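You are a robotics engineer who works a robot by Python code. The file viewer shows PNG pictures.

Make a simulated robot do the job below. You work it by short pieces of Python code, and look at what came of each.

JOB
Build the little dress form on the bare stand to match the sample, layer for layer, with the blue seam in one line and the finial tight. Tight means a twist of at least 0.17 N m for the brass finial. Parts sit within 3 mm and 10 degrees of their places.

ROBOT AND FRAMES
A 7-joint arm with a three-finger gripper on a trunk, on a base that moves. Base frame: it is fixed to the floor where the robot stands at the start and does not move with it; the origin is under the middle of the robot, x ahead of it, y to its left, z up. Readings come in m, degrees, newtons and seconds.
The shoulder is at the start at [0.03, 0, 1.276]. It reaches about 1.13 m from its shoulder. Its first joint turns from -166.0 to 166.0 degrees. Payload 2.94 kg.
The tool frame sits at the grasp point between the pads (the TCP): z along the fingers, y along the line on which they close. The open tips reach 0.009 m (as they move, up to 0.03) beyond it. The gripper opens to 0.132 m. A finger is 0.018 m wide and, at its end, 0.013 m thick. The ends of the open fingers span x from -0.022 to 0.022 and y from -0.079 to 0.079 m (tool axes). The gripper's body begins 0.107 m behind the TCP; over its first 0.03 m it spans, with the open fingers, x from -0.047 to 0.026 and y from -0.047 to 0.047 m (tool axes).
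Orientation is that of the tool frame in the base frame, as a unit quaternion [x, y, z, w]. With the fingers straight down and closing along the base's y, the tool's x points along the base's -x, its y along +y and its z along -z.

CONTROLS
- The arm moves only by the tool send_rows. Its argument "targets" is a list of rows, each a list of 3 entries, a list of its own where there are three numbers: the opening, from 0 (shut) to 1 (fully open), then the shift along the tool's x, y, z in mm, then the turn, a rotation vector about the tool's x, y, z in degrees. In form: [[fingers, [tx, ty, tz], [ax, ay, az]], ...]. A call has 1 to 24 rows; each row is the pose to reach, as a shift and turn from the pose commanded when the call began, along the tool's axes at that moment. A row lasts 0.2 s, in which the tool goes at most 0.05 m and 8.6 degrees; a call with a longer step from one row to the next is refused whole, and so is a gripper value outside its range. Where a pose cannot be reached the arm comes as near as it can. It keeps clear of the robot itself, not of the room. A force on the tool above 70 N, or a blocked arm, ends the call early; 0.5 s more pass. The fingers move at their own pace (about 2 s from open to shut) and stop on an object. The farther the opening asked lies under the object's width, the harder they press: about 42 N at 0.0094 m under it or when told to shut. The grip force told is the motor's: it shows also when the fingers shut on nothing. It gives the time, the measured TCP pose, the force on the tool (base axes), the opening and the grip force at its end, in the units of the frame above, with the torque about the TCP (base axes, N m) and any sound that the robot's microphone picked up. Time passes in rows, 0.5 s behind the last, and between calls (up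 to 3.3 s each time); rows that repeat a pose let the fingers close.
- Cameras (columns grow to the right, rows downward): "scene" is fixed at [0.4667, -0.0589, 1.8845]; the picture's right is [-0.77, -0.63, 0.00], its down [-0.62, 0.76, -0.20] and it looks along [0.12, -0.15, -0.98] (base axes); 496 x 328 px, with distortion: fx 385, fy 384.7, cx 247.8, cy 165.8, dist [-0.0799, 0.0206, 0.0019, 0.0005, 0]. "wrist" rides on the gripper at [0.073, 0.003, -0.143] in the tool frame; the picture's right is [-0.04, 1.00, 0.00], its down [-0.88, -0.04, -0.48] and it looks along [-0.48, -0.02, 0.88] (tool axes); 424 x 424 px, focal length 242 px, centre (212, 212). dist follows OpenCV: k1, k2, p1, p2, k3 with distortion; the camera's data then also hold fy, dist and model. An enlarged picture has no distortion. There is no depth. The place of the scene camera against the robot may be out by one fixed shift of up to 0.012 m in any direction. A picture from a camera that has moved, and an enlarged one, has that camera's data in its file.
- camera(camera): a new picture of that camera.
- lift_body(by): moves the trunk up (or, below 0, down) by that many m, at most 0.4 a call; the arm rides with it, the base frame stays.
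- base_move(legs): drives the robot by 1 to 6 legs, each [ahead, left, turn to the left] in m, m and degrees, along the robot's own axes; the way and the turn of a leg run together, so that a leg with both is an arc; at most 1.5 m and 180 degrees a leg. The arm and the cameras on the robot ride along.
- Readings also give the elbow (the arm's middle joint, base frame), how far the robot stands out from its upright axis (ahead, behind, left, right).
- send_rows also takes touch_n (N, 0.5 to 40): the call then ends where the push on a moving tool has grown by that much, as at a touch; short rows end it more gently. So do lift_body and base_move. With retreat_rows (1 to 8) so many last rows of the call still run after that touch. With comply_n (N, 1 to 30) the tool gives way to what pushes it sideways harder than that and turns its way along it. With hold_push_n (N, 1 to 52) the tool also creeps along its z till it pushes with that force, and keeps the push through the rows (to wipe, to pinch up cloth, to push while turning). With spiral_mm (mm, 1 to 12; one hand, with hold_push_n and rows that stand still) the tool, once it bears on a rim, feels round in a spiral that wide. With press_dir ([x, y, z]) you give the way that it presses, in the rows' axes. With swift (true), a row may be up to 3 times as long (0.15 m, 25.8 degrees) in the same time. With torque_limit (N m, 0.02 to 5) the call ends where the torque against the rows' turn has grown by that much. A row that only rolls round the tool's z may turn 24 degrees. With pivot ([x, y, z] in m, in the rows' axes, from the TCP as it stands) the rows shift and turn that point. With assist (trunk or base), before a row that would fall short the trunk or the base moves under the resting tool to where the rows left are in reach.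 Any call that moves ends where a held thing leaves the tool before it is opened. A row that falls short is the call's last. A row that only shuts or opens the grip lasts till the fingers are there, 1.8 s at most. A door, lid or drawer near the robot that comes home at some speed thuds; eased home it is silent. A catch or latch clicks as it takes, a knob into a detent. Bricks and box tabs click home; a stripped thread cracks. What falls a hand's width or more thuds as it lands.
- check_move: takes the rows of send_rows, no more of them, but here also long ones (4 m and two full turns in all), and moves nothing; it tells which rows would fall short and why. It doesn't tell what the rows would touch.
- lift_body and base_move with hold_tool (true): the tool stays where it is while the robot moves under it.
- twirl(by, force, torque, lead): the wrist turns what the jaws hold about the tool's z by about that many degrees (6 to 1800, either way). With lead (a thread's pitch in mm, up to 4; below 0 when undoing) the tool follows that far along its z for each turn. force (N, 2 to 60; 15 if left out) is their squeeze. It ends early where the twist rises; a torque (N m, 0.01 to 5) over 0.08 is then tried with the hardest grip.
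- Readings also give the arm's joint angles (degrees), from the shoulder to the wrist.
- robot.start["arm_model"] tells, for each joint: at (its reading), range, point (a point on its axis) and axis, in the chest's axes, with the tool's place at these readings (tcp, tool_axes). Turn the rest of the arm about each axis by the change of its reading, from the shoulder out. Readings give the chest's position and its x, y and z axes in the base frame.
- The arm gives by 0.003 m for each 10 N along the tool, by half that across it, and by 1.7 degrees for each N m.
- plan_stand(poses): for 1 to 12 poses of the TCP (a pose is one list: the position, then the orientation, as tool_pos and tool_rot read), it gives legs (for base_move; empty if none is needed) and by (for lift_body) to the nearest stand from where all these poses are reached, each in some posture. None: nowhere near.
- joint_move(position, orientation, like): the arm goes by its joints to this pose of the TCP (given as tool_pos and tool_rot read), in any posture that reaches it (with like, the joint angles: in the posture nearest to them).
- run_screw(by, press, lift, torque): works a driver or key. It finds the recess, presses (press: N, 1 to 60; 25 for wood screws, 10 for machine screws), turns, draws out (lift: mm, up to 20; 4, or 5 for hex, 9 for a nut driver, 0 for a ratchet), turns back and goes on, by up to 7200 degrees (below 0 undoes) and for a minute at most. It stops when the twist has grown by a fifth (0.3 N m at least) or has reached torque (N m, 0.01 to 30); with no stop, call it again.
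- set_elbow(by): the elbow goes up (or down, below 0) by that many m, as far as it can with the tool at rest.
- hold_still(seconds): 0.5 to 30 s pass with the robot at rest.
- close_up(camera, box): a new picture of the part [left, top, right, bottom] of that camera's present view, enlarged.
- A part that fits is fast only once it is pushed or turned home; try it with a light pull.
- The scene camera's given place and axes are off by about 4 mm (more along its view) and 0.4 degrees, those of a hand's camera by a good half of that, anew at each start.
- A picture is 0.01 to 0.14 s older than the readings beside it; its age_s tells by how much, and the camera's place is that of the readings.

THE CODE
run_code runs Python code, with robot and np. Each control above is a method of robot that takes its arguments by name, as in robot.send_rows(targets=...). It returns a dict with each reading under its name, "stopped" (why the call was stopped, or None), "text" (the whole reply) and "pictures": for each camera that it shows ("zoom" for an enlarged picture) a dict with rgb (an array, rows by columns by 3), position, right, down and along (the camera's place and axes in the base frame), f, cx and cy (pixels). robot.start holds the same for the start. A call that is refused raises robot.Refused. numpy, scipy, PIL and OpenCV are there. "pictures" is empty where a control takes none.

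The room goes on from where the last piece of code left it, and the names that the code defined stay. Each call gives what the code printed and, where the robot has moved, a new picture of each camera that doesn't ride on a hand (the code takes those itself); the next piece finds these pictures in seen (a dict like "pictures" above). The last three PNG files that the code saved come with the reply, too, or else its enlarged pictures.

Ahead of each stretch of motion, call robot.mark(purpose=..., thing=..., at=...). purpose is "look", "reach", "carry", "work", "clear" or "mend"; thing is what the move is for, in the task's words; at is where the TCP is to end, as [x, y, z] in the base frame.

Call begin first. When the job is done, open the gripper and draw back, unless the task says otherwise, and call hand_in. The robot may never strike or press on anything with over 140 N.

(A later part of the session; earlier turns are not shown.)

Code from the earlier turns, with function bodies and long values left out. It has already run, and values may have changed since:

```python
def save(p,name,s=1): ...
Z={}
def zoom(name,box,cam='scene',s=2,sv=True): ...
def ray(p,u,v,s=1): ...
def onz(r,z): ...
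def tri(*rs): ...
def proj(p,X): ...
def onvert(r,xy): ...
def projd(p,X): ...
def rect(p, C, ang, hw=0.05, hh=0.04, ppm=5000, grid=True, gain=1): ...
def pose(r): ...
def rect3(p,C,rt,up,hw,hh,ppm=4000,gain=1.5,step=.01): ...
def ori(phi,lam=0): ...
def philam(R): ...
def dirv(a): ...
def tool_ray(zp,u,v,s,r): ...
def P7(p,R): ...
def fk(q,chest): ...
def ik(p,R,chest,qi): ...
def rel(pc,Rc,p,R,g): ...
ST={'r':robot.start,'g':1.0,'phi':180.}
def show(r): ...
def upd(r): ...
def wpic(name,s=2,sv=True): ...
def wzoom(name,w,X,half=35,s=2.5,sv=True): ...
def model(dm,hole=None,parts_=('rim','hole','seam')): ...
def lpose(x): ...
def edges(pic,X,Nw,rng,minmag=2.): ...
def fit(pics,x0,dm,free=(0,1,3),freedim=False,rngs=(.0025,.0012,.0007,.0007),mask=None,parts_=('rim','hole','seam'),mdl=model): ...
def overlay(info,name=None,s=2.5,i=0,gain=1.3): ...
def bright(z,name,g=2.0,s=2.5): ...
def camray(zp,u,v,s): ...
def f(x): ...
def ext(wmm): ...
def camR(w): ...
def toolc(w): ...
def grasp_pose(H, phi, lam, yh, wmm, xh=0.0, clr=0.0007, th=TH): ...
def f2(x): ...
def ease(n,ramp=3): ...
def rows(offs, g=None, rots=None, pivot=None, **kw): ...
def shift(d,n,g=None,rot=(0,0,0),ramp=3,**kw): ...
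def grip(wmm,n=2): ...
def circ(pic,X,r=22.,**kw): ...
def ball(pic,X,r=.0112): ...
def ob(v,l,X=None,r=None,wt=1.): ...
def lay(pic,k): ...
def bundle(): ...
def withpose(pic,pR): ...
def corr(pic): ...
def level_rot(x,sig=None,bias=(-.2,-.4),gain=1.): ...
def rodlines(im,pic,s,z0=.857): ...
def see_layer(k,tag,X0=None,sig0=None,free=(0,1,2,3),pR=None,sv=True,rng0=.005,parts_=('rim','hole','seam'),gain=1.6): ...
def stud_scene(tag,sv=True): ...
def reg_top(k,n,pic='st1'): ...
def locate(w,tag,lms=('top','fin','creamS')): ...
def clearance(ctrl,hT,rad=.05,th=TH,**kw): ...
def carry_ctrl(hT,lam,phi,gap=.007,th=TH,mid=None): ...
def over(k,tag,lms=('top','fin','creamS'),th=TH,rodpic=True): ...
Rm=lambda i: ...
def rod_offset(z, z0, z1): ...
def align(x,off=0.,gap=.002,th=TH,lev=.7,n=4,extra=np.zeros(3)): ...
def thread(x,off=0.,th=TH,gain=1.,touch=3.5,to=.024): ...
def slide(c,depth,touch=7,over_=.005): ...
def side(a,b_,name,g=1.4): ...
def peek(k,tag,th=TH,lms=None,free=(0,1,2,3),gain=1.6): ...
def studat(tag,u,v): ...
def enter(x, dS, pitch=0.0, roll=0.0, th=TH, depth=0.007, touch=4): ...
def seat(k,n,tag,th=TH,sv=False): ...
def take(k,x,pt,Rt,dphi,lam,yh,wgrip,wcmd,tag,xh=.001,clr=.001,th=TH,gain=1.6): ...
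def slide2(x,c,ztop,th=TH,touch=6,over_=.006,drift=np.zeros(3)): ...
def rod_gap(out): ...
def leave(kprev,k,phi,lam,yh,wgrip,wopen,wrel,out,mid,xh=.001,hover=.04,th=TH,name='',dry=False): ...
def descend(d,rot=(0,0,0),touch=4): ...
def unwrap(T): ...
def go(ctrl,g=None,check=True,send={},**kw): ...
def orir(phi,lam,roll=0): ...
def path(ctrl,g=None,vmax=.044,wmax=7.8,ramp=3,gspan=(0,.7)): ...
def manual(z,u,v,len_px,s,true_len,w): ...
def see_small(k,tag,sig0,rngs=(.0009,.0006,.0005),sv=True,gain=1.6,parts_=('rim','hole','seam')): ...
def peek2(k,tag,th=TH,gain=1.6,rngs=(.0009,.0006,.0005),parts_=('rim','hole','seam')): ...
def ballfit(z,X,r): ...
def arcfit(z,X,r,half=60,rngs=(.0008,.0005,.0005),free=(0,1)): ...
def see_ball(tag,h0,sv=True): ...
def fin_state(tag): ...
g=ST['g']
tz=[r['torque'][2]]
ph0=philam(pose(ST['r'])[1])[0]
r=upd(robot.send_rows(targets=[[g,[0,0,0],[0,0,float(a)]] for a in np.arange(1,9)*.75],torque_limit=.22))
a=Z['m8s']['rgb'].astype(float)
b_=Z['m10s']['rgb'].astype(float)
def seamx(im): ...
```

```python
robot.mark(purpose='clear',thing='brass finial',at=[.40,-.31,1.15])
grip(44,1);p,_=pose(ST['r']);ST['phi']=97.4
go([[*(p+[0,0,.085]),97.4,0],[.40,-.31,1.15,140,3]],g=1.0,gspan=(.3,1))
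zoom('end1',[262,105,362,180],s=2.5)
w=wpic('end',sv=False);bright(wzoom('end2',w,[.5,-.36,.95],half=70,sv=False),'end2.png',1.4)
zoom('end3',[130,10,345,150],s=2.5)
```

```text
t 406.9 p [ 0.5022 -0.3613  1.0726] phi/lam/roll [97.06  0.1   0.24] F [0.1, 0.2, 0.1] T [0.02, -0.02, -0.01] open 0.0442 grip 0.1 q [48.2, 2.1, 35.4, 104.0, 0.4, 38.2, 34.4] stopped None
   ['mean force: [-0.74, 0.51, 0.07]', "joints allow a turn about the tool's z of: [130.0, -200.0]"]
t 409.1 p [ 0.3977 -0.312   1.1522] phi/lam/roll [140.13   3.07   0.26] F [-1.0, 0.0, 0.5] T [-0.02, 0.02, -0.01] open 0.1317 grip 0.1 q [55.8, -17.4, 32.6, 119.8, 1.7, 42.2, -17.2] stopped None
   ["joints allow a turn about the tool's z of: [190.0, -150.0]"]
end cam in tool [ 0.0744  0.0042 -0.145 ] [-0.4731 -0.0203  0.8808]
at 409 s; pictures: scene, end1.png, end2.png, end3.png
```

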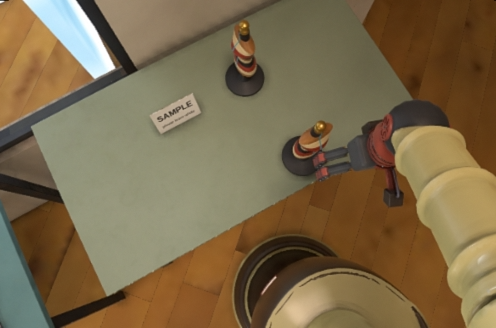

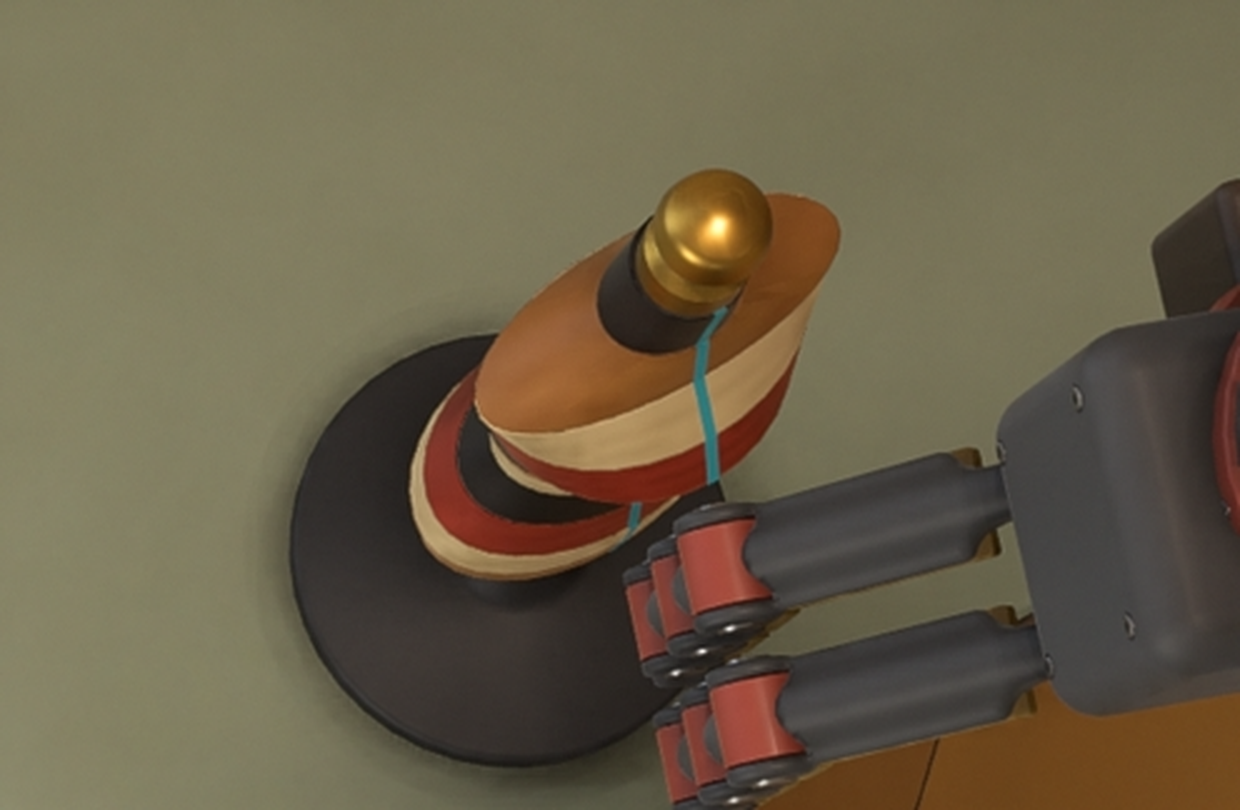

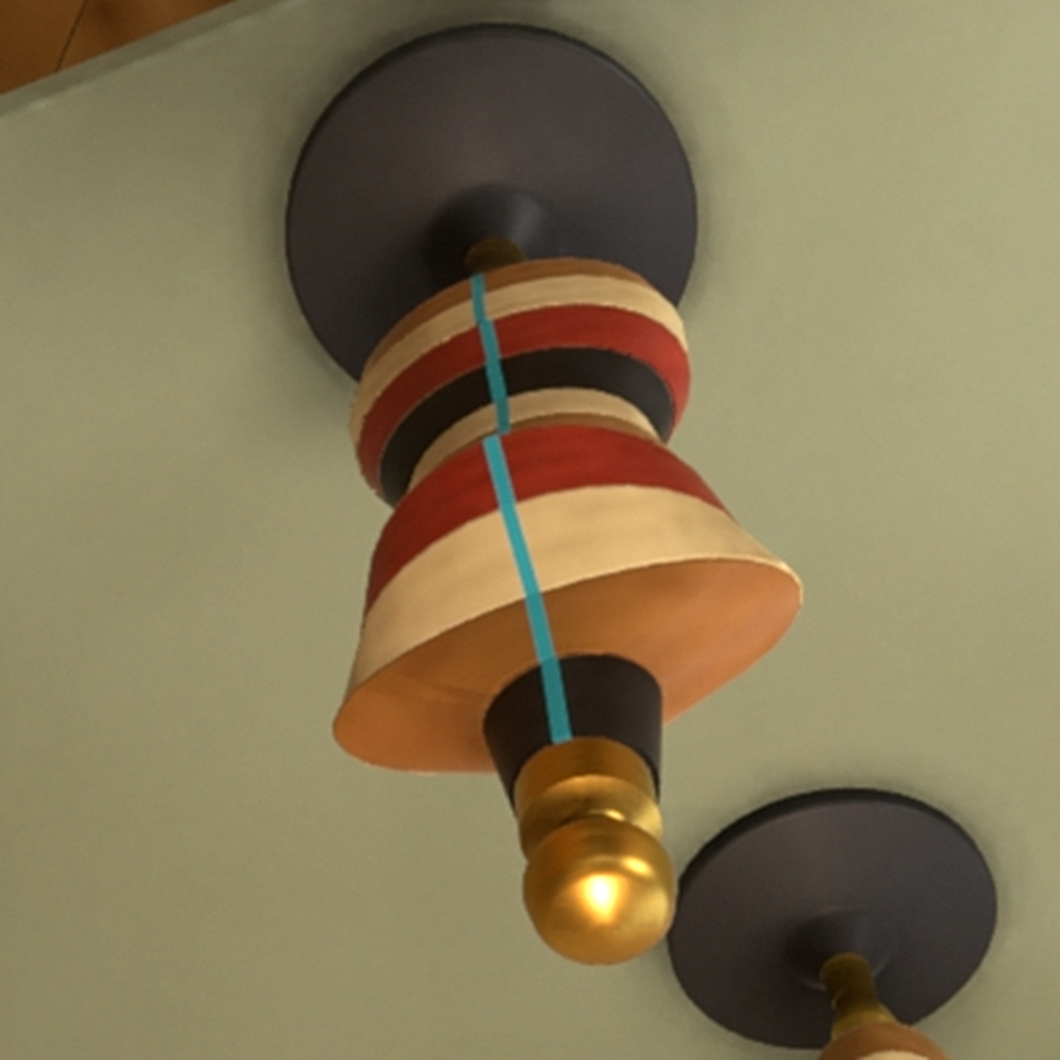

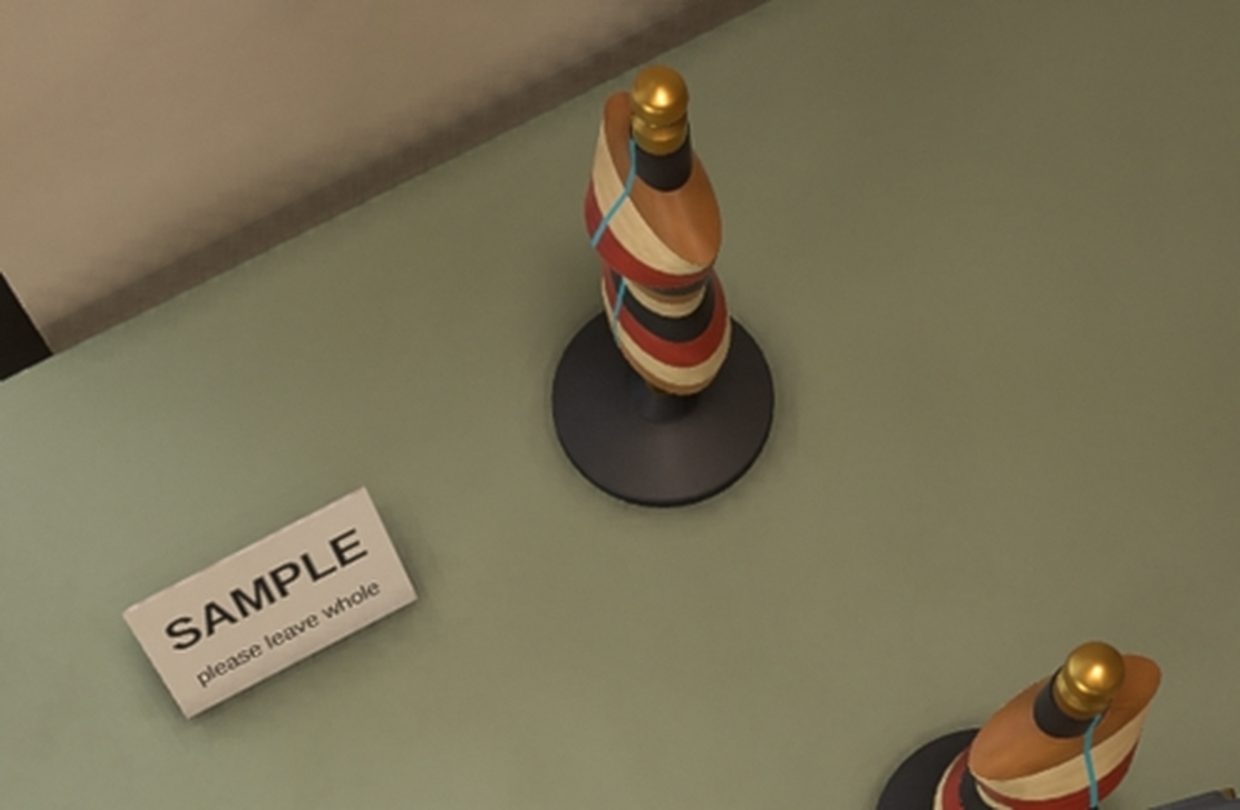

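Request:
hand_in()

```text
Handed in.
```

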